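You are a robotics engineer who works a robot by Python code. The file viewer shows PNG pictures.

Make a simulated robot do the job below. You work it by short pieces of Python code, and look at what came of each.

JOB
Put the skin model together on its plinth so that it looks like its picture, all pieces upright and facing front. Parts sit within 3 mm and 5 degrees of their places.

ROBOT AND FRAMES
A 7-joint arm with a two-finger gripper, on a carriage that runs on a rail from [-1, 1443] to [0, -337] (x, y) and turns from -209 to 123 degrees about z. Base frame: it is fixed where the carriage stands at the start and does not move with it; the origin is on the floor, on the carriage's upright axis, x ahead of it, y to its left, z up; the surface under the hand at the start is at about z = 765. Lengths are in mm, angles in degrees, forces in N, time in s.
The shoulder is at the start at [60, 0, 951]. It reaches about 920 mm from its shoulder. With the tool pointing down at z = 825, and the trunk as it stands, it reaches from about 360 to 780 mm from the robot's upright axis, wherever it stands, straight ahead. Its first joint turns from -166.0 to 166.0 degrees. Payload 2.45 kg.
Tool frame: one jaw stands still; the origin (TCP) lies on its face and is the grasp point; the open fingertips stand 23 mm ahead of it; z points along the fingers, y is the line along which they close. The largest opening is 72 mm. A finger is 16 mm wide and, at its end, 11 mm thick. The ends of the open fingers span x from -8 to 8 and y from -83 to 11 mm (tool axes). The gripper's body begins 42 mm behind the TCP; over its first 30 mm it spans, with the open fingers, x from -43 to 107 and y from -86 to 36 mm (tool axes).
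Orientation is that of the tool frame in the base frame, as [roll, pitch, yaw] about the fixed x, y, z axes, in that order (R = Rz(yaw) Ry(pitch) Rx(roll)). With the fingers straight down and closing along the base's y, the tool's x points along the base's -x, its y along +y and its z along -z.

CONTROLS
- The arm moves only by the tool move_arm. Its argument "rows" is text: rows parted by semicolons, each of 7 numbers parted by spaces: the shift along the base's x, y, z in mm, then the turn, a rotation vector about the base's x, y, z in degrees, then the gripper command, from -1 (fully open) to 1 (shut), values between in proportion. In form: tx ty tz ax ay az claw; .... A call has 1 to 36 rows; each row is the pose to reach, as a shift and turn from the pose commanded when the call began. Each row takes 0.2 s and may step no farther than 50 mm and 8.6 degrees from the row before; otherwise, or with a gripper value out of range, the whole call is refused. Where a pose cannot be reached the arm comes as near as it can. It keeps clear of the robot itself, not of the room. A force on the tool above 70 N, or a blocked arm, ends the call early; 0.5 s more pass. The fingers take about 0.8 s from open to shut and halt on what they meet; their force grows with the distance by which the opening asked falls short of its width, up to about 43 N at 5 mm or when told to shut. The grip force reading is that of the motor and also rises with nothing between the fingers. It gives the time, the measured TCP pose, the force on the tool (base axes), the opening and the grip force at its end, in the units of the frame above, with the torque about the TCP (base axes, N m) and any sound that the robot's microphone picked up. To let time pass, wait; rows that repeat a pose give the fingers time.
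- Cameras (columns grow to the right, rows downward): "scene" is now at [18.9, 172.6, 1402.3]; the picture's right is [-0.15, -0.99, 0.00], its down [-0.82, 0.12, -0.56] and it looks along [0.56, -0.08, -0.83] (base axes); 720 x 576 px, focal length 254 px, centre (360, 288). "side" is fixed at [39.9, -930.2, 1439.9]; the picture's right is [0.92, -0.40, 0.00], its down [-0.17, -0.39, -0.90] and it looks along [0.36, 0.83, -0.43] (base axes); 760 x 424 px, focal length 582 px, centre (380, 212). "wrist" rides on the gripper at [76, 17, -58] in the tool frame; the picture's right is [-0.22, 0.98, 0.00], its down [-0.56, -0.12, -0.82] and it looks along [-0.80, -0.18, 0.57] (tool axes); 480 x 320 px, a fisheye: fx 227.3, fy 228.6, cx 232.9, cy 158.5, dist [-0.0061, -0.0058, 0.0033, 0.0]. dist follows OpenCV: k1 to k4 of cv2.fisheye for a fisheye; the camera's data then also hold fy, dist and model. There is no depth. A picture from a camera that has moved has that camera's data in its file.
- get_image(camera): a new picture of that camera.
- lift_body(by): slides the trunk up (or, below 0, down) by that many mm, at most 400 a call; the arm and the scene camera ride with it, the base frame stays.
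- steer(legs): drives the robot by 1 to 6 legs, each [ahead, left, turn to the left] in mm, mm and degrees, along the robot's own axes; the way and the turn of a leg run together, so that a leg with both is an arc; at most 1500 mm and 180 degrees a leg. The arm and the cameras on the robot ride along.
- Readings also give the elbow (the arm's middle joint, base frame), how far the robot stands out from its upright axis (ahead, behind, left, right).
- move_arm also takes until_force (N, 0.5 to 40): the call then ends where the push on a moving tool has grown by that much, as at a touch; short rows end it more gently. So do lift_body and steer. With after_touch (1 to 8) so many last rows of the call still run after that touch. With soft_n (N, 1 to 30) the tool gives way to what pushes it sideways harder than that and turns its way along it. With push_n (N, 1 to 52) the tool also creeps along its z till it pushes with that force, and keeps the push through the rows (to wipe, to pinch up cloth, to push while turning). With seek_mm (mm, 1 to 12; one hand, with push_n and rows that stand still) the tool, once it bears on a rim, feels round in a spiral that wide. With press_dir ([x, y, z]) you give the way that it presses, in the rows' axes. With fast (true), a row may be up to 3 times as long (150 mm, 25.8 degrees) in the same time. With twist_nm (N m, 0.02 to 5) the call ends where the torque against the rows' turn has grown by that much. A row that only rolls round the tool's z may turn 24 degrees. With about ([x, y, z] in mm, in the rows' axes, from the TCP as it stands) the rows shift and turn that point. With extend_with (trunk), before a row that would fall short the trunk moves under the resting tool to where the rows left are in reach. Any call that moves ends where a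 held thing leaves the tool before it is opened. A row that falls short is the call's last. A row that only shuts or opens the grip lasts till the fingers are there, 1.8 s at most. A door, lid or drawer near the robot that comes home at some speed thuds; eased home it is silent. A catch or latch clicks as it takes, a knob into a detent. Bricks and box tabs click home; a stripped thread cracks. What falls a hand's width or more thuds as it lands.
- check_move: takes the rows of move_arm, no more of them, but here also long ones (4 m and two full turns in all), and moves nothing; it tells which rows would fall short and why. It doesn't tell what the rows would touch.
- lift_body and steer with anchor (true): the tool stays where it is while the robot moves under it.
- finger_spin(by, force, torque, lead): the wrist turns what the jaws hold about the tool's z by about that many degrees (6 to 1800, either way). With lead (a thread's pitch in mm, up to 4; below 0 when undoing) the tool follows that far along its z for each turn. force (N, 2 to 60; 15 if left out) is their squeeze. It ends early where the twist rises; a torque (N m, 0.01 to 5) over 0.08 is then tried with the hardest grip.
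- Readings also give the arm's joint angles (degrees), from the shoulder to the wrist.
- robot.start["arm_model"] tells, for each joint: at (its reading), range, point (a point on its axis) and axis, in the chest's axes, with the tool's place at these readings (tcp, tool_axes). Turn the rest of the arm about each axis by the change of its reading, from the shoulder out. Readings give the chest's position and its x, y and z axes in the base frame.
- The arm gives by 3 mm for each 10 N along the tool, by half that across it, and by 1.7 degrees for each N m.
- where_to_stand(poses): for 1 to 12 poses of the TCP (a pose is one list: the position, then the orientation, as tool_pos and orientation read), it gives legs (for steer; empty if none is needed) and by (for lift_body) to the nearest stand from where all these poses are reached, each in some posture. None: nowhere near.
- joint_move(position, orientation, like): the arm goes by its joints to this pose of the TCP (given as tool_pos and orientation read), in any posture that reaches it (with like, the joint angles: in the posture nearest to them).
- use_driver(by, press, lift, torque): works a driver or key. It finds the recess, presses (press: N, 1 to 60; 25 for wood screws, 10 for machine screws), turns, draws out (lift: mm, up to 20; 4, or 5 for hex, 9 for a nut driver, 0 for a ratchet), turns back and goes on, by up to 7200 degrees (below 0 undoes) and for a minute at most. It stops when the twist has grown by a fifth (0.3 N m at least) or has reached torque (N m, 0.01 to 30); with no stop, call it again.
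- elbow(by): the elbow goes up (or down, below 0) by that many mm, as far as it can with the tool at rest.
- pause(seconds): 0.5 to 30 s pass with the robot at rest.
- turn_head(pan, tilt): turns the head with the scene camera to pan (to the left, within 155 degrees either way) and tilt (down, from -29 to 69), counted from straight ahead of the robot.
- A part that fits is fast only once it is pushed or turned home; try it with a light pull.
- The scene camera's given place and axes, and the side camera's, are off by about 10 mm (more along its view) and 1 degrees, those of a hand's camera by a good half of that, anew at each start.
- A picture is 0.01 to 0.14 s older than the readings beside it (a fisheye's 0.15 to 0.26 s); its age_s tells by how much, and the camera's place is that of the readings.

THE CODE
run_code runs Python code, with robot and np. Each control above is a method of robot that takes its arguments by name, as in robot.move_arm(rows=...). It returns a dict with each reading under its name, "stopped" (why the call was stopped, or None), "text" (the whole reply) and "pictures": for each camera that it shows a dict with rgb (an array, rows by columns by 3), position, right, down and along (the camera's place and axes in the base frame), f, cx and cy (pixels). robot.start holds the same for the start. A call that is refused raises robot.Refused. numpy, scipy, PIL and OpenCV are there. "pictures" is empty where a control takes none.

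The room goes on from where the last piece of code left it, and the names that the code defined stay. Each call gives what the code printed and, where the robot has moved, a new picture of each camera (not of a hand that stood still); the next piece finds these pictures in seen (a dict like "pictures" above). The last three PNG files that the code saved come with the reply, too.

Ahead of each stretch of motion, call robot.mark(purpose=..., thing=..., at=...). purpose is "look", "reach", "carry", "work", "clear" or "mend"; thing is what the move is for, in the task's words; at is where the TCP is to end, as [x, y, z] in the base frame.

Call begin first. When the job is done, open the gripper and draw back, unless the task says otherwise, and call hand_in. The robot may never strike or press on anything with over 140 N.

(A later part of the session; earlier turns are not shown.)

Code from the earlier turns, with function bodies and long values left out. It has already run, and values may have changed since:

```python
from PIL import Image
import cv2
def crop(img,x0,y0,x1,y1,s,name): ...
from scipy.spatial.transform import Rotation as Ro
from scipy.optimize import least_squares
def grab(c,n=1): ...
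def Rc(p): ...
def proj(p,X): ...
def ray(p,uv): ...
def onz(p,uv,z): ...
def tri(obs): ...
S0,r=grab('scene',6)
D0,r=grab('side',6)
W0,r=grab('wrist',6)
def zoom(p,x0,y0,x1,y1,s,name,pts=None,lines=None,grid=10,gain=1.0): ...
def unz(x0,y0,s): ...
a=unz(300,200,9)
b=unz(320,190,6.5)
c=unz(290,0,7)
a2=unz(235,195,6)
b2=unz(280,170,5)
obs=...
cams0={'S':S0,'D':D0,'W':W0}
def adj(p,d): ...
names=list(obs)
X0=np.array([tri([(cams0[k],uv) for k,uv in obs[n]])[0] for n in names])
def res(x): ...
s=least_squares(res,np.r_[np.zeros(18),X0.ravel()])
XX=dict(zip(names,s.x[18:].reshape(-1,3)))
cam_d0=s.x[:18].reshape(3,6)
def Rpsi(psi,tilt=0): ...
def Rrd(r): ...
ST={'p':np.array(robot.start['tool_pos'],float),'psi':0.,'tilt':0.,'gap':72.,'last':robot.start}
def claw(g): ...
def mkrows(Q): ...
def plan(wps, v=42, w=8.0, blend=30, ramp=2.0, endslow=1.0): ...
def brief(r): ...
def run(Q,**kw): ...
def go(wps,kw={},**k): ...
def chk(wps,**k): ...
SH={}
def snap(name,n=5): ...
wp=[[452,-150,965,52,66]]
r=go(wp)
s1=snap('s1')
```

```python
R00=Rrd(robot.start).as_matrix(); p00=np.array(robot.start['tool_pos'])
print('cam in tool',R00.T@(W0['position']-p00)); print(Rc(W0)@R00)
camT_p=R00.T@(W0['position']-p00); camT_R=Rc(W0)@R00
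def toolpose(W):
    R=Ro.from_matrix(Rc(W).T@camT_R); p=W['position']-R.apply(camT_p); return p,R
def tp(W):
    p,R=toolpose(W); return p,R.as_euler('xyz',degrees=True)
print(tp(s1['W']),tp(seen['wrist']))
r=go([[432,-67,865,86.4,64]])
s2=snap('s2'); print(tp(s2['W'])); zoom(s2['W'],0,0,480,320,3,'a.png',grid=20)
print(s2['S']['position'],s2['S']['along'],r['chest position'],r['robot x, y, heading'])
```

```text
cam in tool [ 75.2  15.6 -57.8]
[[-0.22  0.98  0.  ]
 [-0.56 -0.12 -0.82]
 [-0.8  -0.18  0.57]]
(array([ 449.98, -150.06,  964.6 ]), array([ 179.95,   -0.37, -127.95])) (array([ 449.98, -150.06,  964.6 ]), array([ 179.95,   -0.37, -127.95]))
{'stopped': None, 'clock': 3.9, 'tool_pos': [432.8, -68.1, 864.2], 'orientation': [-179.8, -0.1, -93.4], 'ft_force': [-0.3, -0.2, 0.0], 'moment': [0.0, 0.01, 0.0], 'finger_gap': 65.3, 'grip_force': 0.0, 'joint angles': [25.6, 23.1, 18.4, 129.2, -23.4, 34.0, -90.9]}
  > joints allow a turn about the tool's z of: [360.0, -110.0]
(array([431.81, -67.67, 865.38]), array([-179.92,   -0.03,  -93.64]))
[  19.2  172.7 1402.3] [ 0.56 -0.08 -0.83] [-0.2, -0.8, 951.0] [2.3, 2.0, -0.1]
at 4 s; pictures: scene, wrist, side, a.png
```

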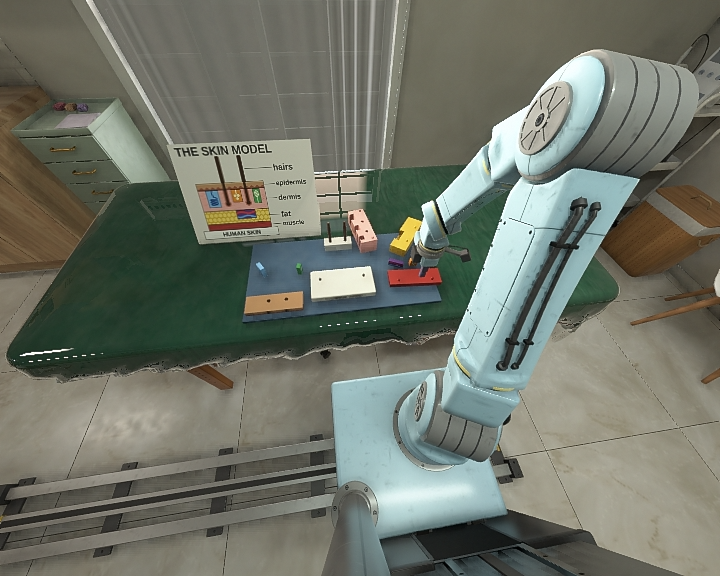

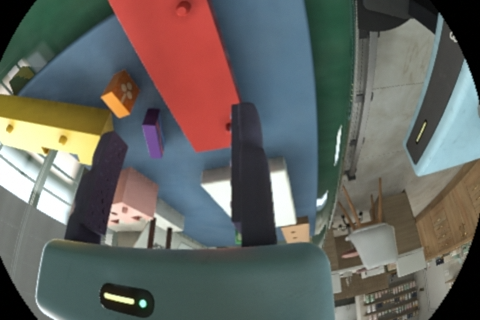

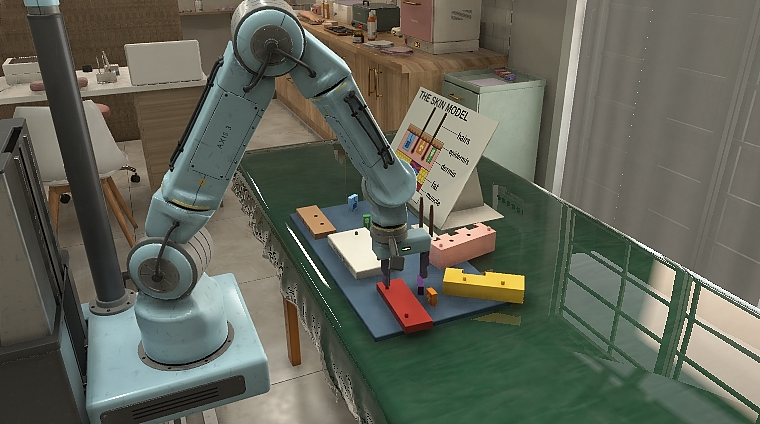

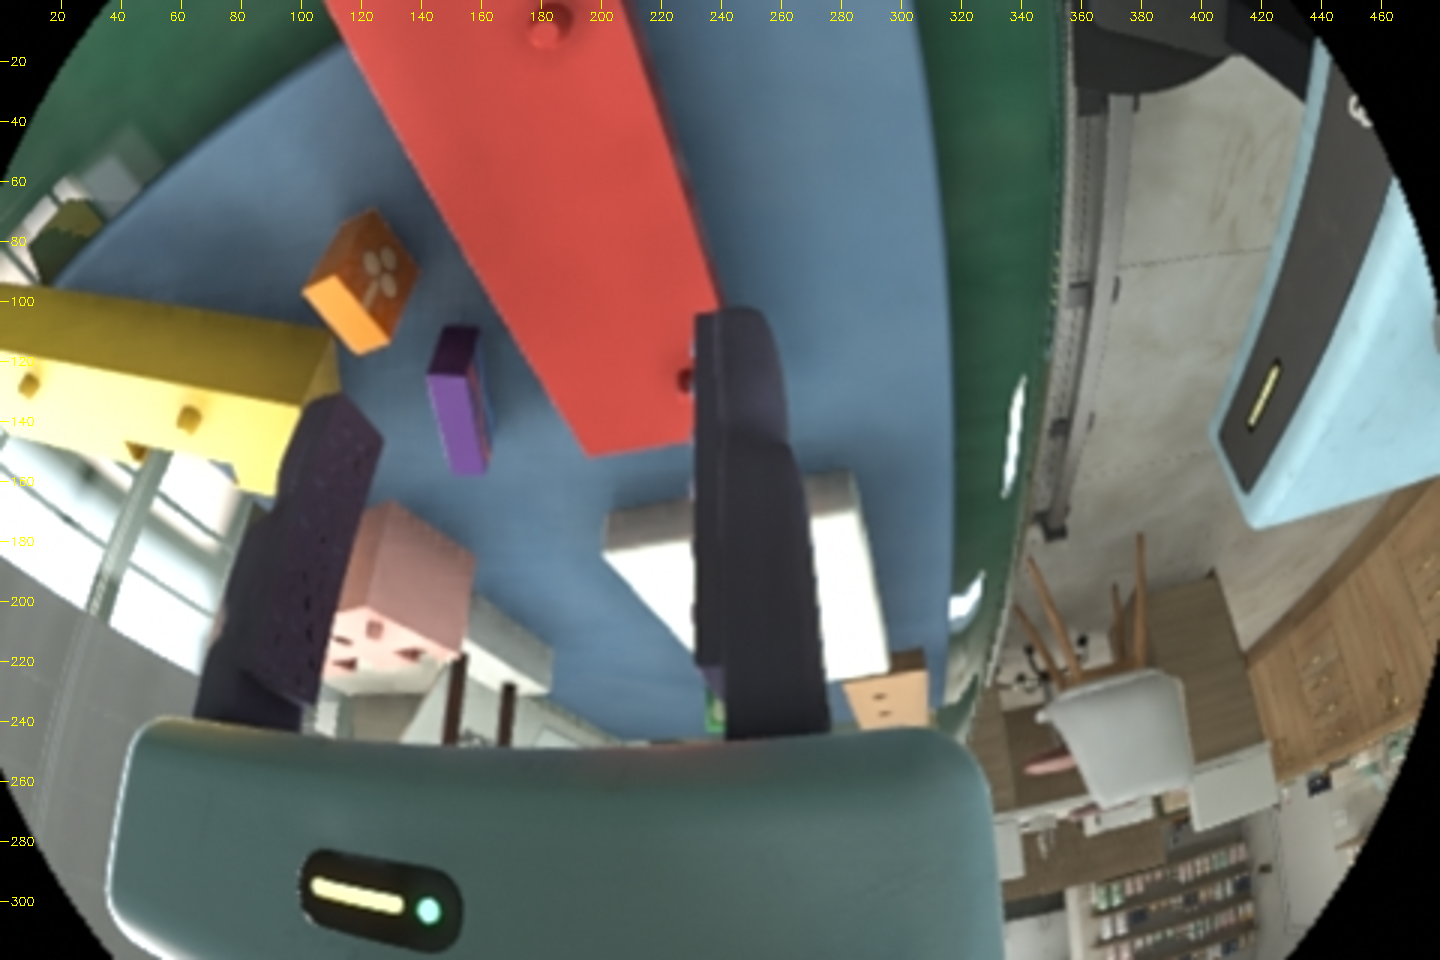

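```python
from scipy.ndimage import map_coordinates, gaussian_filter1d
zoom(s2['W'],60,90,290,250,6,'a.png',gain=1.8)
zoom(s1['W'],300,90,430,215,8,'b.png')
zoom(s2['W'],90,60,180,165,9,'c.png')
Sx=adj(S0,cam_d0[0]); Dx=adj(D0,cam_d0[1]); Wx=adj(W0,cam_d0[2])
e=unz(238,250,14)
for nm,pp,z in(('blue',[e(248,195),e(298,166),e(367,258),e(318,285)],819),('green',[e(812,247),e(828,180),e(884,186),e(868,253)],814)):
    Q=onz(Sx,pp,z);E=np.roll(Q,-1,0)-Q;print(nm,Q.mean(0),np.linalg.norm(E,axis=1),np.degrees(np.arctan2(E[:,1],E[:,0])))
for nm,pp,z in(('or',[c(385,48),c(488,48),c(488,104),c(385,104)],808),('ves',[c(572,20),c(714,113),c(693,150),c(550,64)],799.7)):
    Q=onz(Wx,pp,z);E=np.roll(Q,-1,0)-Q;print(nm,Q.mean(0),np.linalg.norm(E,axis=1),np.degrees(np.arctan2(E[:,1],E[:,0])))
```

```text
blue [538.88 393.7  819.  ] [12.16 32.65 11.49 32.07] [ -54.26 -149.01  123.06   32.12]
green [532.02 280.16 814.  ] [19.   12.53 18.97 12.35] [  -9.93 -104.76  169.55   75.31]
or [521.19 -79.44 808.  ] [24.5  13.41 24.95 13.16] [  90.79    2.56  -89.77 -179.37]
ves [525.31 -23.7  799.7 ] [46.53 11.22 46.32 12.18] [  63.23  -25.6  -115.59  155.35]
at 4 s; pictures: a.png, b.png, c.png
```

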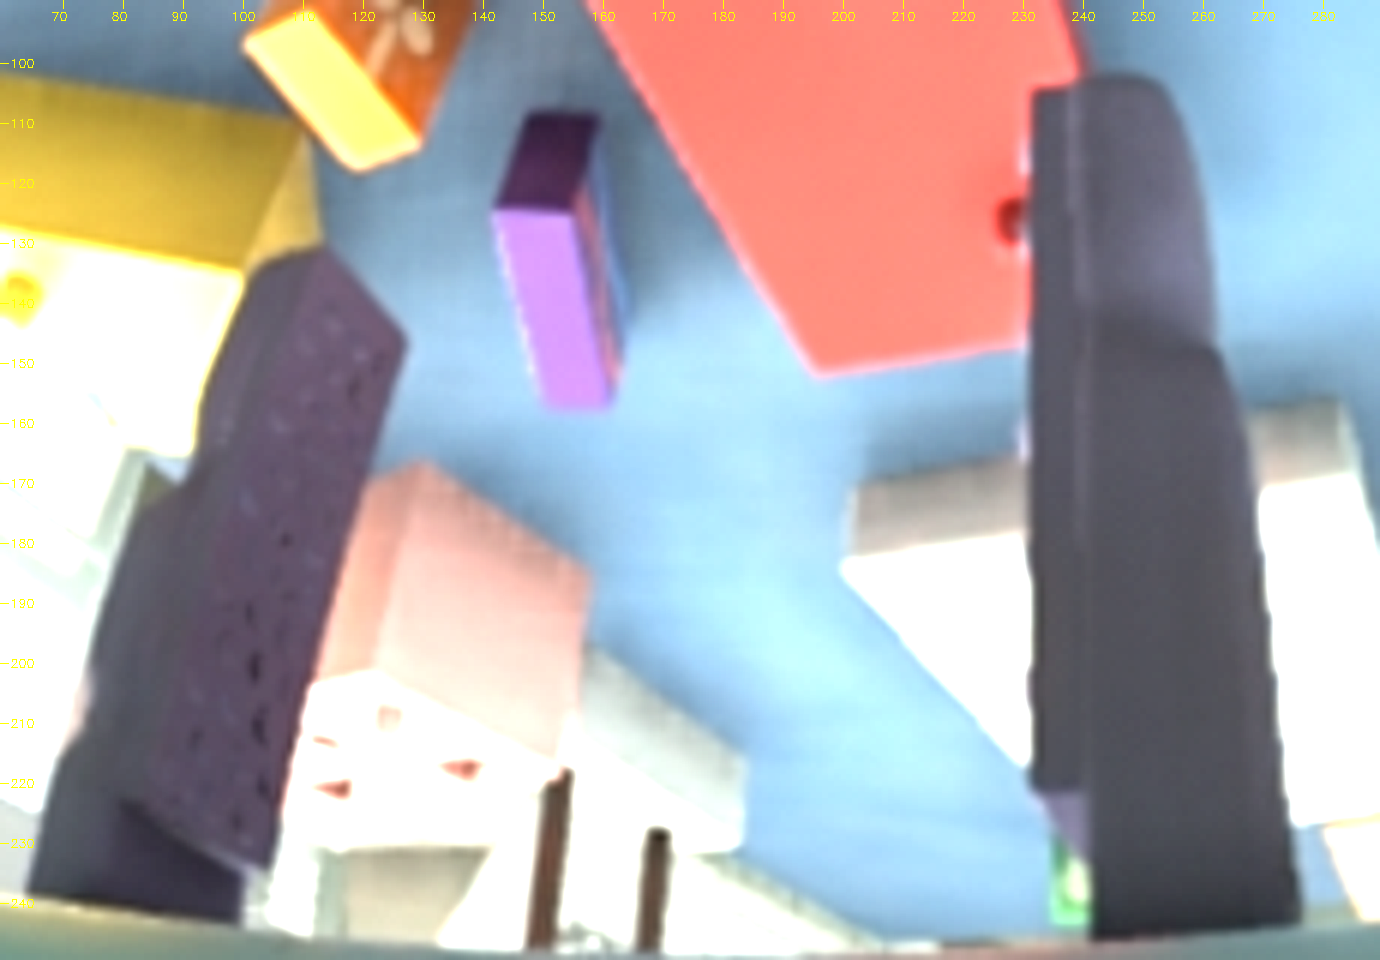

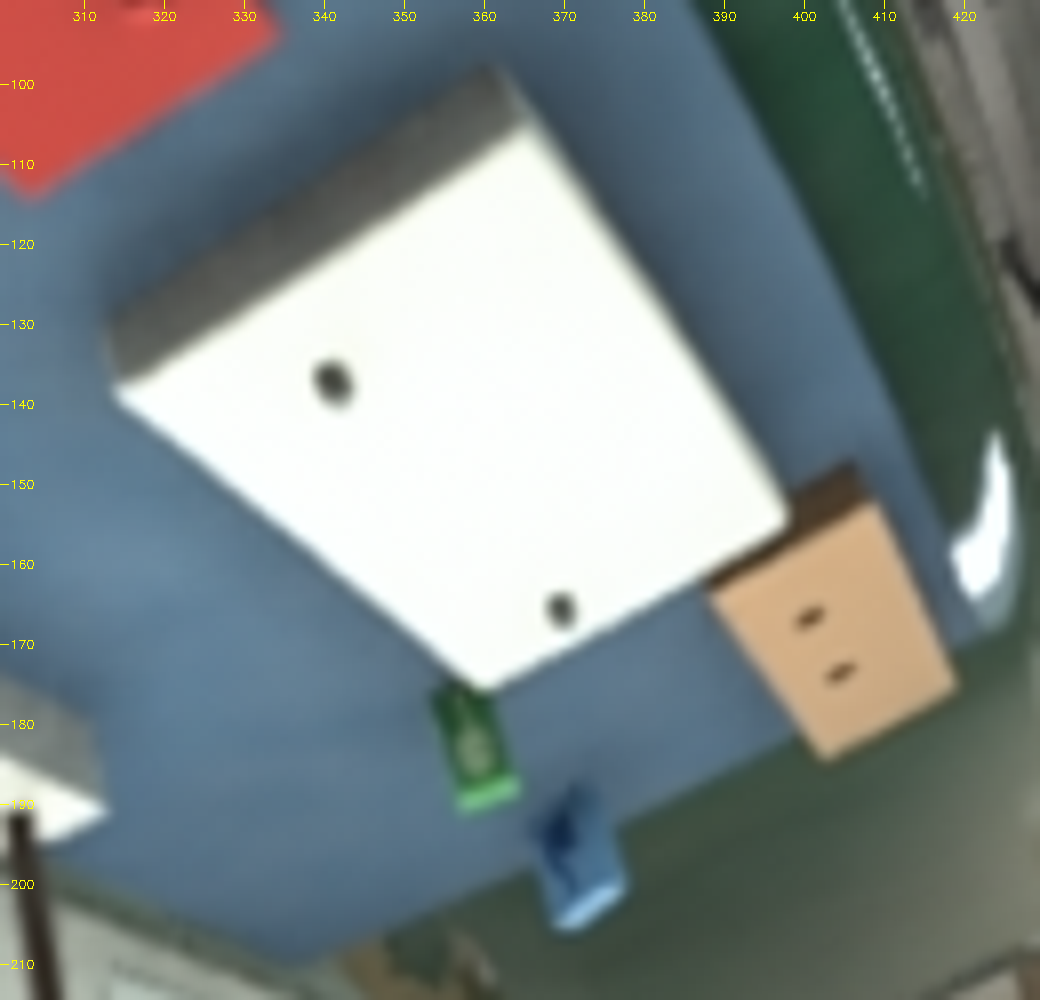

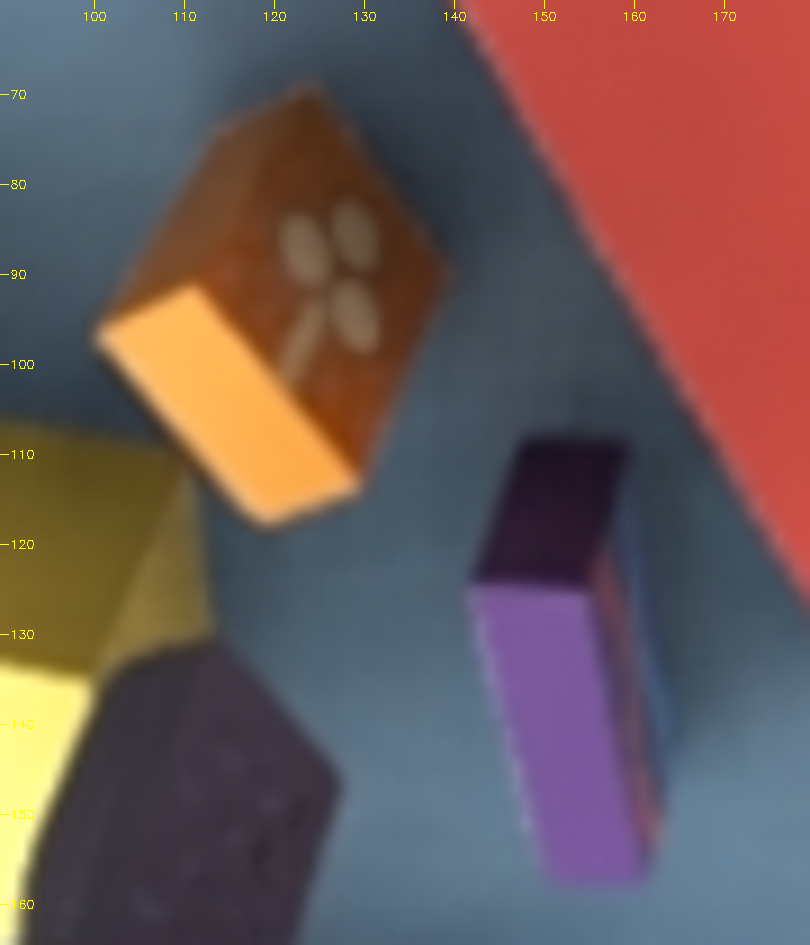

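```python
camT_p=np.array([76.,17,-58]); camT_R=Ro.from_matrix(camT_R).as_matrix()
PV={};PM={};PS={}
def addp(n,v,s): PV[n]=np.array(v,float); PM[n]=np.array(v,float); PS[n]=np.array(s,float)*np.ones(len(v))
addp('cS',np.zeros(6),[7,7,7,.7,.7,.7]); addp('cD',np.zeros(6),[7,7,7,.7,.7,.7]); addp('cW',np.zeros(6),[4,4,4,.5,.5,.5])
PV['cS'][:]=cam_d0[0]; PV['cD'][:]=cam_d0[1]
addp('zm',[777],10)
OB={'plinth':([99,188,22],[465.8,153.7,.3]),'mus':([55,160,17],[463.8,-68.4,176.4]),'fat':([55,160,34],[637.6,-85,-126.5]),'der':([55,160,52],[674.4,66.3,-80.5]),
'epi':([55,160,18],[420.4,350.3,.3]),'ves':([12,46,22],[525.2,-23.9,-26]),'ora':([12,24.5,31],[521.1,-79.5,.5]),'gre':([12,19,37],[531.8,280,80]),'blu':([12,31,42],[539.2,393.8,122]),'stand':([30,80,29],[630,153.4,0])}
for k,(d,p) in OB.items():
    addp('d_'+k,d,4); addp('m_'+k,p,[10,10,10])
addp('d_mat',[300,574,8],[10,10,3]); addp('m_mat',[528,154,0],10)
addp('slab',[55,160],2)
# notches: yc, w, depth, h
addp('n_fat',[-22,48,13,22],4); addp('n_der',[46,33,13,42,-12,26,13,31,-58,21,13,37],4)
addp('pegs_plinth',[13.5,65,13.5,-65,4],3)
SL=('mus','fat','der','epi')
def dims(o):
    d=PV['d_'+o].copy()
    if o in SL: d[:2]=PV['slab']
    return d
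def segs(o):
    d=dims(o); hx,hy,H=d[0]/2,d[1]/2,d[2]; S=[]; X,Y,Z=np.eye(3)
    N=PV['n_'+o].reshape(-1,4) if 'n_'+o in PV else []
    for sx in(-1,1):
        for z,sz in((0,-1),(H,1)):
            if sx==-1 and sz==1 and len(N):
                ys=[hy]+[v for n in N for v in(n[0]+n[1]/2,n[0]-n[1]/2)]+[-hy]
                for i in range(0,len(ys),2): S.append(([-hx,ys[i],H],[-hx,ys[i+1],H],-X,Z))
            else: S.append(([sx*hx,-hy,z],[sx*hx,hy,z],sx*X,sz*Z))
            S.append(([-hx,sx*hy,z],[hx,sx*hy,z],sx*Y,sz*Z))
        for sy in(-1,1): S.append(([sx*hx,sy*hy,0],[sx*hx,sy*hy,H],sx*X,sy*Y))
    for yc,w,dp,h in N:
        S.append(([-hx+dp,yc-w/2,H],[-hx+dp,yc+w/2,H],Z,Z))
        S.append(([-hx,yc-w/2,H-h],[-hx,yc+w/2,H-h],-X,-X))
        for sy in(-1,1):
            S.append(([-hx,yc+sy*w/2,H],[-hx+dp,yc+sy*w/2,H],Z,Z))
            S.append(([-hx,yc+sy*w/2,H],[-hx,yc+sy*w/2,H-h],-X,-X))
    return np.array(S,float)
def rv(v): return Ro.from_rotvec(np.radians(v)).as_matrix()
def vtool(V):
    d=PV['v_'+V['shot']]; return V['tp']+d[:3], rv(d[3:])@V['tR']
def vcam(V):
    if V['c']!='W': return adj(V['p'],PV['c'+V['c']])
    p,R=vtool(V); d=PV['cW']; q=dict(V['p']); q['position']=p+R@(camT_p+d[:3]); M=(R@rv(d[3:])@camT_R.T).T
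    q['right'],q['down'],q['along']=M; return q
def opose(V,o,st=None):
    st=st or V['st'][o]; v=PV[st]
    if st.startswith('m_'): return np.array([v[0],v[1],PV['zm'][0]-(PV['d_mat'][2] if o=='mat' else 0)]),rv([0,0,v[2]])
    if st.startswith('w_'): return v[:3],rv([v[4],v[5],0])@rv([0,0,v[3]])
    p,R=vtool(V); R=R@np.diag([-1.,1,-1])   # hand frame: x = look direction, y left, z up
    return p+R@v[:3],R@rv([v[4],v[5],0])@rv([0,0,v[3]])
VW={}
def addview(shot,c,st,use=None,pts=None):
    s=SH[shot]; p,R=toolpose(s['W'])
    if 'v_'+shot not in PV: addp('v_'+shot,np.zeros(6),[.6,.6,.6,.12,.12,.12])
    V={'shot':shot,'c':c,'p':s[c],'st':dict(st),'use':list(use or st),'tp':p,'tR':R.as_matrix(),'gap':s['r']['finger_gap'],'pts':pts or [],'E':{}}
    V['lin']=(s[c]['rgb']/255.)**1.0
    VW[shot+c]=V; return V
def hit(C,X,p,R,lo,hi,eps=1.5):
    o=R.T@(C-p); d=(X-C)@R; L=np.linalg.norm(d,axis=1); d=d/L[:,None]; d=np.where(abs(d)<1e-9,1e-9,d)
    t1=(lo-o)/d; t2=(hi-o)/d; tn=np.minimum(t1,t2).max(1); tf=np.maximum(t1,t2).min(1)
    return (tn<tf)&(tn<L-eps)&(tf>0)
def samples(V,o,step=2.5):
    cam=vcam(V); C=cam['position']; p,R=opose(V,o); S=segs(o); I=[];T=[]
    for i,(A,B,n1,n2) in enumerate(S):
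        if o=='mat' and not(A[2]>0 and B[2]>0): continue
        v=R.T@(C-p)-(A+B)/2; v/=np.linalg.norm(v)
        if max(v@n1,v@n2)<0.04: continue
        uv=proj(cam,np.array([A,(A+B)/2,B])@R.T+p); L=np.linalg.norm(np.diff(uv,axis=0),axis=1).sum()
        if L<3.5: continue
        m=min(2/L,.45); n=int(max(1,min(40,(L-4)/step+1)))
        t=np.linspace(m,1-m,n) if n>1 else [.5]
        I+=[i]*n; T+=list(t)
    if not I: return None
    I=np.array(I);T=np.array(T); Xl=S[I,0]+(S[I,1]-S[I,0])*T[:,None]; X=Xl@R.T+p
    dr=(S[I,1]-S[I,0])@R.T; dr/=np.linalg.norm(dr,axis=1)[:,None]
    uv=proj(cam,X); tg=proj(cam,X+.1*dr)-uv; tg/=np.linalg.norm(tg,axis=1)[:,None]; nr=np.c_[-tg[:,1],tg[:,0]]
    h,w=V['lin'].shape[:2]; ok=(uv[:,0]>3)&(uv[:,0]<w-4)&(uv[:,1]>3)&(uv[:,1]<h-4)
    for o2 in V['st']:
        if o2 in(o,'mat'): continue
        p2,R2=opose(V,o2); d=dims(o2); ok&=~hit(C,X,p2,R2,np.array([-d[0]/2,-d[1]/2,0])-[.3,.3,-.3],np.array([d[0]/2,d[1]/2,d[2]])+[.3,.3,0],eps=4)
    tp_,tR=vtool(V); g=V['gap']
    bx=[([-10,-1.5,-60],[10,16,25]),([-10,-g-16,-60],[10,-g+1.5,25])]
    if V['c']=='W':
        ok&=(np.hypot(uv[:,0]-236,uv[:,1]-158)<232)&~((uv[:,1]>236)&(uv[:,0]<338)&(uv[:,0]>30))
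    else: bx+=[([-45,-90,-250],[45,45,-40]),([40,-15,-130],[110,45,-35])]
    for lo,hi in bx: ok&=~hit(C,X,tp_,tR,np.array(lo,float),np.array(hi,float),eps=0)
    if 'mask' in V: ok&=V['mask'](uv)
    return I[ok],T[ok],uv[ok],nr[ok]
def measure(V,rad=3.,thr=.018):
    V['E']={}; SM={o:samples(V,o) for o in V['st']}; SM={o:s for o,s in SM.items() if s is not None and len(s[0])}
    if not SM: return
    AU=np.vstack([s[2] for s in SM.values()]); AN=np.vstack([s[3] for s in SM.values()]); AI=np.concatenate([s[0]+100*k for k,s in enumerate(SM.values())])
    for k,(o,(I,T,uv,nr)) in enumerate(SM.items()):
        if o not in V['use']: continue
        d=AU[None]-uv[:,None]; dn=abs((d*nr[:,None]).sum(2)); dt=np.sqrt(np.maximum((d**2).sum(2)-dn**2,0))
        near=((AI[None]!=(I+100*k)[:,None])&(dt<2.5)&(dn<2.6)&((dn>.7)|(AI[None]//100==k))&(abs(AN@nr.T).T>.9)).any(1)
        s=np.arange(-rad-1.5,rad+1.51,.25); tg=np.c_[nr[:,1],-nr[:,0]]; pr=0
        for off in(-.7,0,.7):
            q=uv[:,None]+nr[:,None]*s[None,:,None]+tg[:,None]*off
            pr=pr+np.stack([map_coordinates(V['lin'][...,ch],[q[...,1],q[...,0]],order=1,mode='nearest') for ch in range(3)],-1)/3
        g=np.linalg.norm(gaussian_filter1d(pr,2.2,axis=1,order=1,mode='nearest'),axis=2)*4
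        lm=np.zeros_like(g,bool); lm[:,1:-1]=(g[:,1:-1]>=g[:,2:])&(g[:,1:-1]>g[:,:-2]); lm&=abs(s)[None]<=rad
        sc=g*lm*np.exp(-.5*(s/rad)**2)[None]; j=sc.argmax(1); r=np.arange(len(j)); ok=(sc.max(1)>0)&(g[r,j]>thr)&~near
        j=np.clip(j,1,len(s)-2); A,B,Cc=g[r,j-1],g[r,j],g[r,j+1]; so=s[j]+.25*.5*(A-Cc)/(A-2*B+Cc-1e-12)
        m=uv+nr*so[:,None]; wt=np.clip(B/.08,.3,1)*(.5 if o=='mat' else 1)
        if ok.any(): V['E'][o]=(I[ok],T[ok],m[ok],nr[ok],wt[ok])
addp('pp',[-.5,-.5,0,0],[.5,.5,.5,.5])
def vres(V):
    cam=vcam(V); r=[np.zeros(0)]
    for o,(I,T,m,nr,wt) in V['E'].items():
        p,R=opose(V,o); S=segs(o); X=(S[I,0]+(S[I,1]-S[I,0])*T[:,None])@R.T+p
        r.append(((proj(cam,X)-m)*nr).sum(1)*wt/.7)
    for f,uv,sg,dep in V['pts']: r.append((proj(cam,f(V))[0]-uv)/sg)
    return np.concatenate(r)
def vdeps(V):
    D={'c'+V['c'],'v_'+V['shot'],'zm','slab'}
    for o in V['E']: D|={'d_'+o,V['st'][o],'n_'+o}
    for q in V['pts']: D|=set(q[3])
    return D
def solve(views,free=None,it=4,verbose=False):
    Vs=[VW[v] for v in views]; al=set().union(*[vdeps(V) for V in Vs]); free=[n for n in PV if n in al and(free is None or n in free)]
    off={};N=0
    for n in free: off[n]=N; N+=len(PV[n])
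    for k in range(it):
        H=np.zeros((N,N)); g=np.zeros(N); tot=[]
        for n in free:
            i=off[n]+np.arange(len(PV[n])); H[i,i]+=1/PS[n]**2; g[i]+=(PV[n]-PM[n])/PS[n]**2
        for V in Vs:
            r=vres(V); cols=[];J=[]; dp=vdeps(V)
            if not len(r): continue
            for n in free:
                if n not in dp: continue
                for i in range(len(PV[n])):
                    PV[n][i]+=1e-3; J.append((vres(V)-r)/1e-3); PV[n][i]-=1e-3; cols.append(off[n]+i)
            if not J: continue
            J=np.array(J).T; w=1/(1+(r/SC[0])**2)
            if V['pts']: w[-2*len(V['pts']):]=1/np.maximum(1,abs(r[-2*len(V['pts']):])/2)
            H[np.ix_(cols,cols)]+=J.T@(J*w[:,None]); g[cols]+=J.T@(w*r); tot.append(np.median(abs(r))*.7)
        dx=-np.linalg.solve(H,g)
        for n in free: PV[n]+=dx[off[n]:off[n]+len(PV[n])]
    sd=np.sqrt(np.diag(np.linalg.inv(H)))
    if verbose:
        print('median px',np.array(tot))
        for n in free:
            if verbose is True or n in verbose: print(n,PV[n],'+-',sd[off[n]:off[n]+len(PV[n])])
SC=[1.]
def fit(views,free=None,rads=(5,3,2,1.5),verbose=True):
    for i,rad in enumerate(rads):
        SC[0]=max(.8,rad/2)
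        for v in views: measure(VW[v],rad if VW[v]['c']=='W' else min(rad,2))
        solve(views,free,it=3,verbose=verbose if i==len(rads)-1 else False)
def show(v,box,s,name,gain=1.,meas=False):
    V=VW[v]; L=[]
    for o in V['st']:
        sm=samples(V,o,1.5)
        if sm is None: continue
        for q,n in zip(sm[2],sm[3]):
            t=np.array([n[1],-n[0]])*.35; L.append([q-t,q+t])
    cam=vcam(V); pts=[proj(cam,q[0](V))[0] for q in V['pts']]
    zoom(V['p'],*box,s,name,lines=L,pts=pts,grid=20,gain=gain)
def corner(o,sx,sy,top):
    def f(V):
        p,R=opose(V,o); d=dims(o); return p+R@np.array([sx*d[0]/2,sy*d[1]/2,top*d[2]])
    return f
def tpt(x):
    def f(V):
        p,R=vtool(V); return p+R@np.array(x,float)
    return f
def peg(i):
    def f(V):
        p,R=opose(V,'plinth'); q=PV['pegs_plinth']; return p+R@np.array([q[2*i],q[2*i+1],dims('plinth')[2]+q[4]])
    return f
CUR={o:'m_'+o for o in list(OB)+['mat']}
pd=['pegs_plinth','m_plinth','d_plinth']
z3=unz(0,0,3); zb=unz(300,90,8); za=unz(60,90,6); zc=unz(90,60,9)
addview('s0','S',CUR,pts=[(peg(0),a(180,714),.3,pd),(peg(1),a(571,677),.3,pd)])
addview('s0','D',CUR,pts=[(peg(0),b(237,280),.3,pd),(peg(1),b(380,444),.3,pd)])
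def cp(o,sx,sy,t,uv,st=None,sg=.7): return (corner(o,sx,sy,t),uv,sg,['d_'+o,st or 'm_'+o])
addview('s0','W',CUR,pts=[cp('fat',-1,-1,1,c(655,347)),cp('fat',1,1,1,c(124,689)),cp('der',-1,-1,1,c(972,398)),cp('der',1,1,1,c(745,850))])
addview('s1','W',CUR,pts=[(peg(0),zb(561,610),.3,pd),(peg(1),zb(334,383),.3,pd),cp('mus',-1,1,1,z3(648,124)),cp('mus',-1,-1,1,z3(912,346)),cp('mus',1,-1,1,z3(1006,284)),cp('fat',1,1,1,z3(421,433)),cp('epi',1,1,1,zb(826,763)),cp('epi',-1,1,1,zb(960,688))])
addview('s2','W',CUR,pts=[cp('mus',-1,-1,1,za(817,378)),cp('ora',1,-1,1,zc(94,334)),cp('ves',1,-1,1,zc(468,584)),cp('plinth',1,-1,1,za(838,565)),cp('der',1,-1,1,za(380,670)),cp('fat',1,-1,1,za(243,270)),
   (tpt([8,0,23]),za(1031,89),1.,[]),(tpt([8,-65.3,23]),za(327,245),1.,[]),(tpt([-8,-65.3,23]),za(409,340),1.,[])])
V=VW['s2W']; print([ (proj(V['p'],q[0](V))[0],q[1]) for q in V['pts'][-3:]])
import time; t=time.time()
ALL=list(VW)
for v in('s0S','s0D'): measure(VW[v],1.5)
solve(ALL,it=5)
fit(ALL,rads=(3,2,2,1.5,1.5)); print(time.time()-t)
show('s1W',(130,0,430,230),4.5,'a.png'); show('s2W',(0,0,330,250),4,'b.png'); show('s0W',(290,0,480,140),6,'c.png')
```

```text
[(array([229.11, 102.1 ]), array([231.42, 104.42])), (array([116.61, 126.11]), array([114.08, 130.42])), (array([130.79, 143.31]), array([127.75, 146.25]))]
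median px [0.13 0.11 0.12 0.1  0.14]
cS [-10.12   7.06  11.33  -1.21  -0.32   1.03] +- [2.31 3.73 2.87 0.2  0.18 0.21]
cD [-0.83 -0.42 -2.43  0.2   0.17  0.21] +- [3.09 3.04 2.55 0.07 0.09 0.19]
cW [ 0.36  2.73  0.22 -0.31  0.18  0.82] +- [0.58 0.6  0.67 0.09 0.1  0.19]
zm [776.11] +- [1.18]
d_plinth [ 99.72 189.53  20.25] +- [0.46 0.86 0.32]
m_plinth [463.83 161.51   0.06] +- [1.24 1.35 0.22]
d_mus [ 55.   160.    14.92] +- [4.   4.   0.35]
m_mus [462.7  -63.28 176.43] +- [0.78 0.68 0.2 ]
d_fat [ 55.   160.    31.61] +- [4.   4.   0.19]
m_fat [ 637.58  -79.27 -126.01] +- [1.14 0.85 0.23]
d_der [ 55.   160.    49.67] +- [4.   4.   0.29]
m_der [674.32  73.24 -80.57] +- [1.43 1.28 0.27]
d_epi [ 55.   160.    15.68] +- [4.   4.   0.42]
m_epi [417.76 360.84   0.18] +- [1.79 2.1  0.29]
d_ves [11.92 47.75 20.76] +- [0.24 0.85 0.42]
m_ves [524.43 -17.72 -25.48] +- [1.   0.9  0.53]
d_ora [12.14 23.58 28.75] +- [0.27 0.3  0.36]
m_ora [520.54 -74.01  -0.2 ] +- [0.9  0.68 0.96]
d_gre [11.92 17.89 36.38] +- [1.71 0.98 2.14]
m_gre [528.78 288.33  77.41] +- [1.85 1.99 6.94]
d_blu [13.52 30.   39.15] +- [1.28 2.16 1.12]
m_blu [537.53 406.08 130.68] +- [2.13 2.73 3.64]
d_stand [34.69 89.96 27.09] +- [0.64 1.31 0.39]
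m_stand [630.14 162.12   0.26] +- [1.55 1.59 0.57]
d_mat [299.17 578.53   8.  ] +- [1.32 2.21 3.  ]
m_mat [523.42 159.83   0.22] +- [1.36 1.41 0.2 ]
slab [ 55.68 161.42] +- [0.23 0.57]
n_fat [-22.5   48.87  16.28  22.  ] +- [0.42 0.73 0.33 4.  ]
n_der [ 48.09  30.72  15.09  42.    -9.34  23.85  15.17  31.   -58.61  18.44  15.82  37.  ] +- [1.18 2.04 1.04 4.   1.01 1.79 0.89 4.   0.74 1.27 0.75 4.  ]
pegs_plinth [ 13.9   65.77  13.88 -66.41   4.37] +- [0.56 0.87 0.5  0.79 0.55]
v_s0 [-0.27  0.77 -0.65 -0.12  0.11  0.41] +- [0.53 0.55 0.54 0.1  0.1  0.09]
v_s1 [ 0.81 -0.01 -0.24 -0.1  -0.02  0.04] +- [0.44 0.41 0.45 0.08 0.09 0.08]
v_s2 [-0.4  -1.11  0.83  0.16  0.2  -0.56] +- [0.48 0.5  0.49 0.09 0.09 0.08]
8.983568906784058
at 4 s; pictures: a.png, b.png, c.png
```

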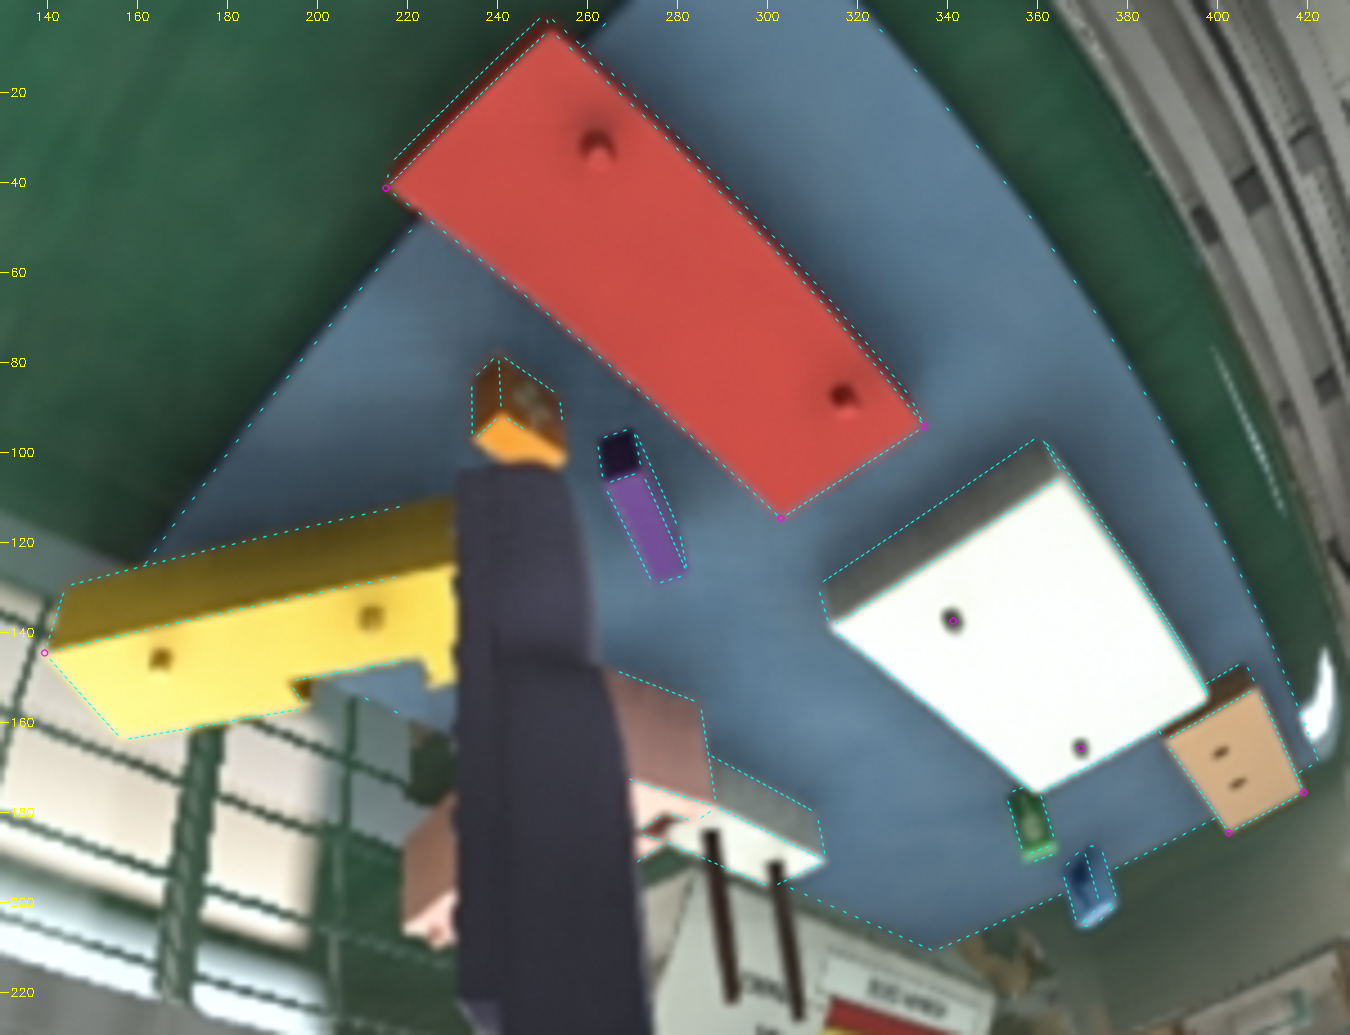

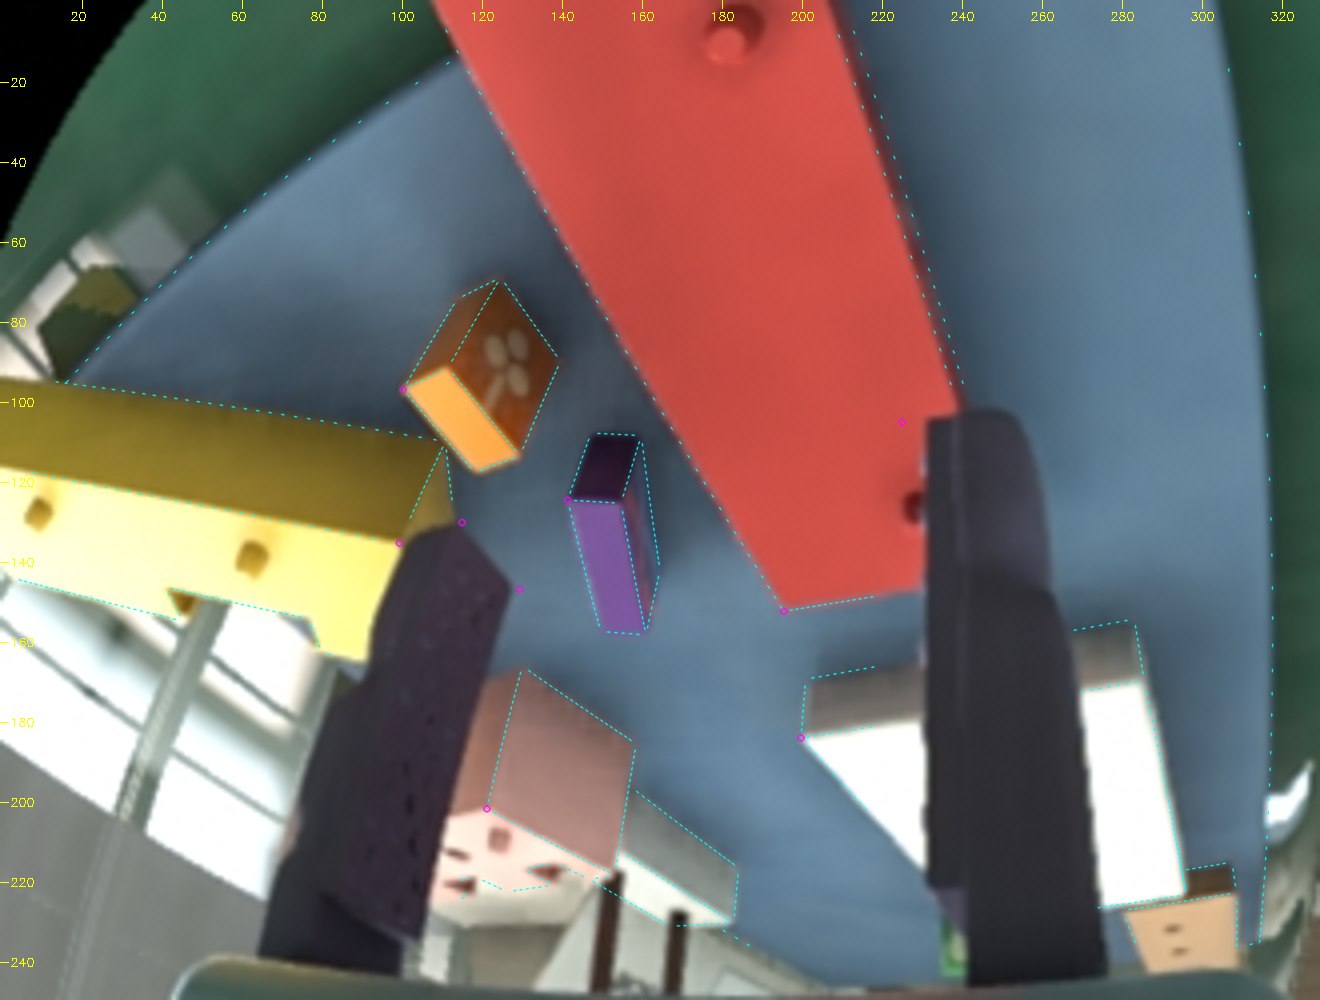

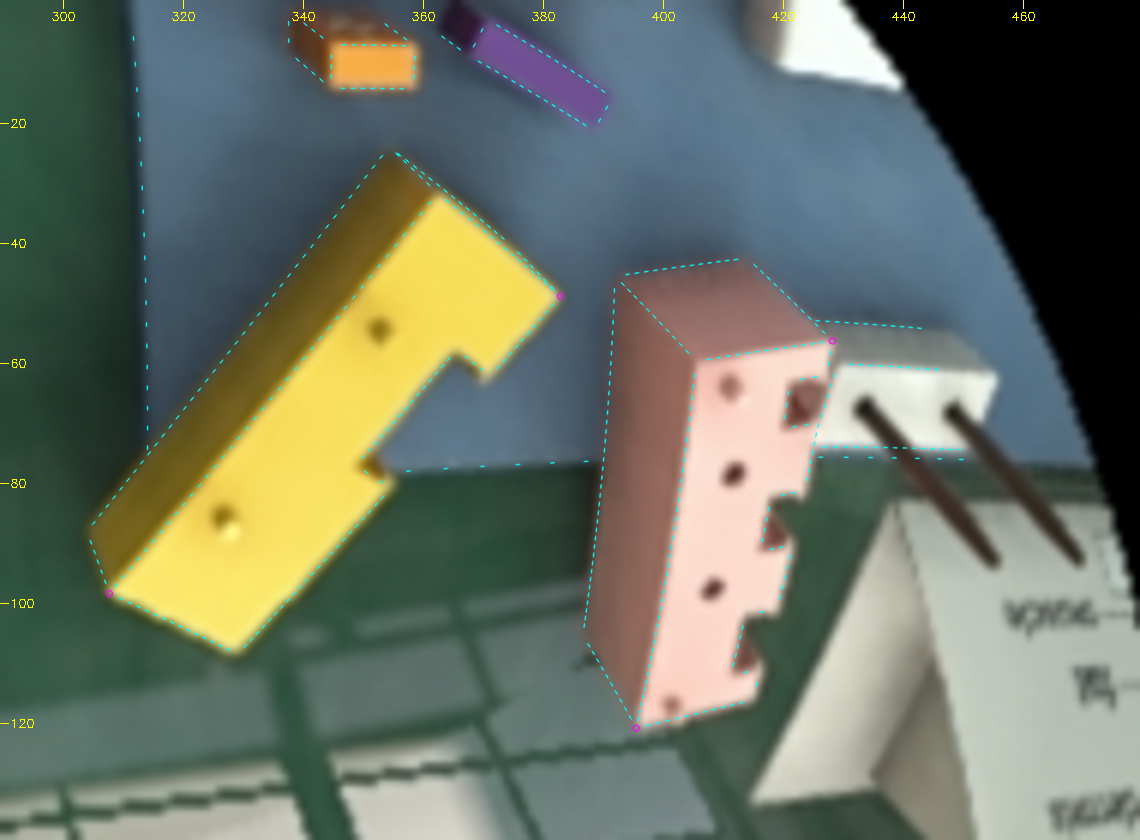

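```python
for n in PV:
    if n.startswith('v_'): PS[n]=np.array([.8,.8,.8,.25,.25,.25])
addp('fing',[8,23,0,0],[.5,1,1.0,1.5])
def fpt(sx,mov):
    def f(V):
        p,R=vtool(V); q=PV['fing']; return p+R@np.array([sx*q[0],(-V['gap']-q[3]) if mov else q[2],q[1]])
    return f
VW['s2W']['pts']=[(fpt(1,0),za(1031,89),.5,['fing']),(fpt(1,1),za(327,245),.5,['fing']),(fpt(-1,1),za(409,340),.5,['fing'])]
VW['s1W']['pts']=VW['s1W']['pts'][:2]; VW['s0W']['pts']=[]
fit(ALL,rads=(2,1.5))
def rel(v,o):
    V=VW[v]; p,R=vtool(V); R=R@np.diag([-1.,1,-1]); q,Q=opose(V,o); return R.T@(q-p),Ro.from_matrix(R.T@Q).as_euler('zyx',degrees=True)
print(rel('s2W','mus'))
zoom(W0,60,90,290,250,6,'a.png',gain=1.5)
D=adj(s2['D'],PV['cD']); V=VW['s2W']
F=np.array([tpt(x)(V) for x in([8,0,23],[8,11,23],[-8,11,23],[8,-65.3,23],[8,-76.3,23],[-8,-65.3,23])])
zoom(s2['D'],360,220,460,310,10,'b.png',pts=proj(D,F))
zoom(s2['S'],390,235,460,295,14,'c.png',pts=proj(adj(s2['S'],PV['cS']),F))
```

```text
median px [0.13 0.11 0.09 0.09 0.13]
cS [-7.74  7.12 10.72 -1.25 -0.28  0.84] +- [2.43 3.76 3.05 0.2  0.18 0.22]
cD [-1.57  2.4  -2.85  0.19  0.21  0.06] +- [3.24 3.24 2.78 0.08 0.09 0.2 ]
cW [ 0.79  2.32 -0.45 -0.27  0.23  0.85] +- [0.85 0.74 1.26 0.15 0.16 0.2 ]
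zm [777.18] +- [1.67]
d_plinth [ 99.25 188.77  20.25] +- [0.47 0.89 0.32]
m_plinth [464.18 159.71  -0.14] +- [1.37 1.53 0.23]
d_mus [ 55.   160.    15.01] +- [4.   4.   0.35]
m_mus [462.43 -64.43 176.26] +- [0.93 0.91 0.22]
d_fat [ 55.   160.    31.54] +- [4.   4.   0.19]
m_fat [ 636.75  -80.91 -126.18] +- [1.3  1.1  0.24]
d_der [ 55.   160.    49.61] +- [4.   4.   0.29]
m_der [673.54  70.91 -80.61] +- [1.57 1.52 0.29]
d_epi [ 55.   160.    15.58] +- [4.   4.   0.42]
m_epi [418.88 358.55  -0.  ] +- [1.92 2.25 0.31]
d_ves [11.9  47.49 20.76] +- [0.25 0.87 0.44]
m_ves [524.12 -19.18 -25.64] +- [1.13 1.12 0.54]
d_ora [12.1  23.5  28.75] +- [0.27 0.3  0.36]
m_ora [520.1  -75.23  -0.24] +- [1.04 0.93 1.  ]
d_gre [11.87 17.86 36.36] +- [1.71 0.98 2.13]
m_gre [529.17 285.85  77.44] +- [1.96 2.16 6.95]
d_blu [13.37 30.1  39.09] +- [1.3  2.16 1.14]
m_blu [538.22 403.17 130.78] +- [2.25 2.87 3.68]
d_stand [34.59 89.91 26.99] +- [0.64 1.17 0.39]
m_stand [629.77 159.32   0.11] +- [1.68 1.76 0.52]
d_mat [298.03 576.56   8.  ] +- [1.38 2.31 3.  ]
m_mat [523.48 157.73   0.04] +- [1.49 1.59 0.21]
slab [ 55.5 160.8] +- [0.24 0.62]
n_fat [-22.51  48.65  16.28  22.  ] +- [0.43 0.73 0.33 4.  ]
n_der [ 47.76  30.57  15.24  42.    -9.47  23.8   15.23  31.   -58.46  18.14  15.75  37.  ] +- [1.18 2.03 1.03 4.   1.   1.78 0.89 4.   0.75 1.29 0.75 4.  ]
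pegs_plinth [ 13.78  65.5   13.87 -66.24   4.35] +- [0.56 0.88 0.5  0.8  0.55]
v_s0 [ 0.35  0.67 -0.82 -0.17  0.13  0.4 ] +- [0.7  0.72 0.7  0.16 0.17 0.15]
v_s1 [ 0.76  0.09 -0.41 -0.06  0.06 -0.08] +- [0.58 0.53 0.59 0.15 0.15 0.14]
v_s2 [-0.88 -1.27  1.13  0.16  0.32 -0.74] +- [0.62 0.65 0.62 0.16 0.15 0.14]
fing [ 7.64 23.18  2.24  2.17] +- [0.22 0.95 0.65 1.02]
(array([  5.92, -30.07, -89.01]), array([90.63,  0.11, -0.26]))
at 4 s; pictures: a.png, b.png, c.png
```

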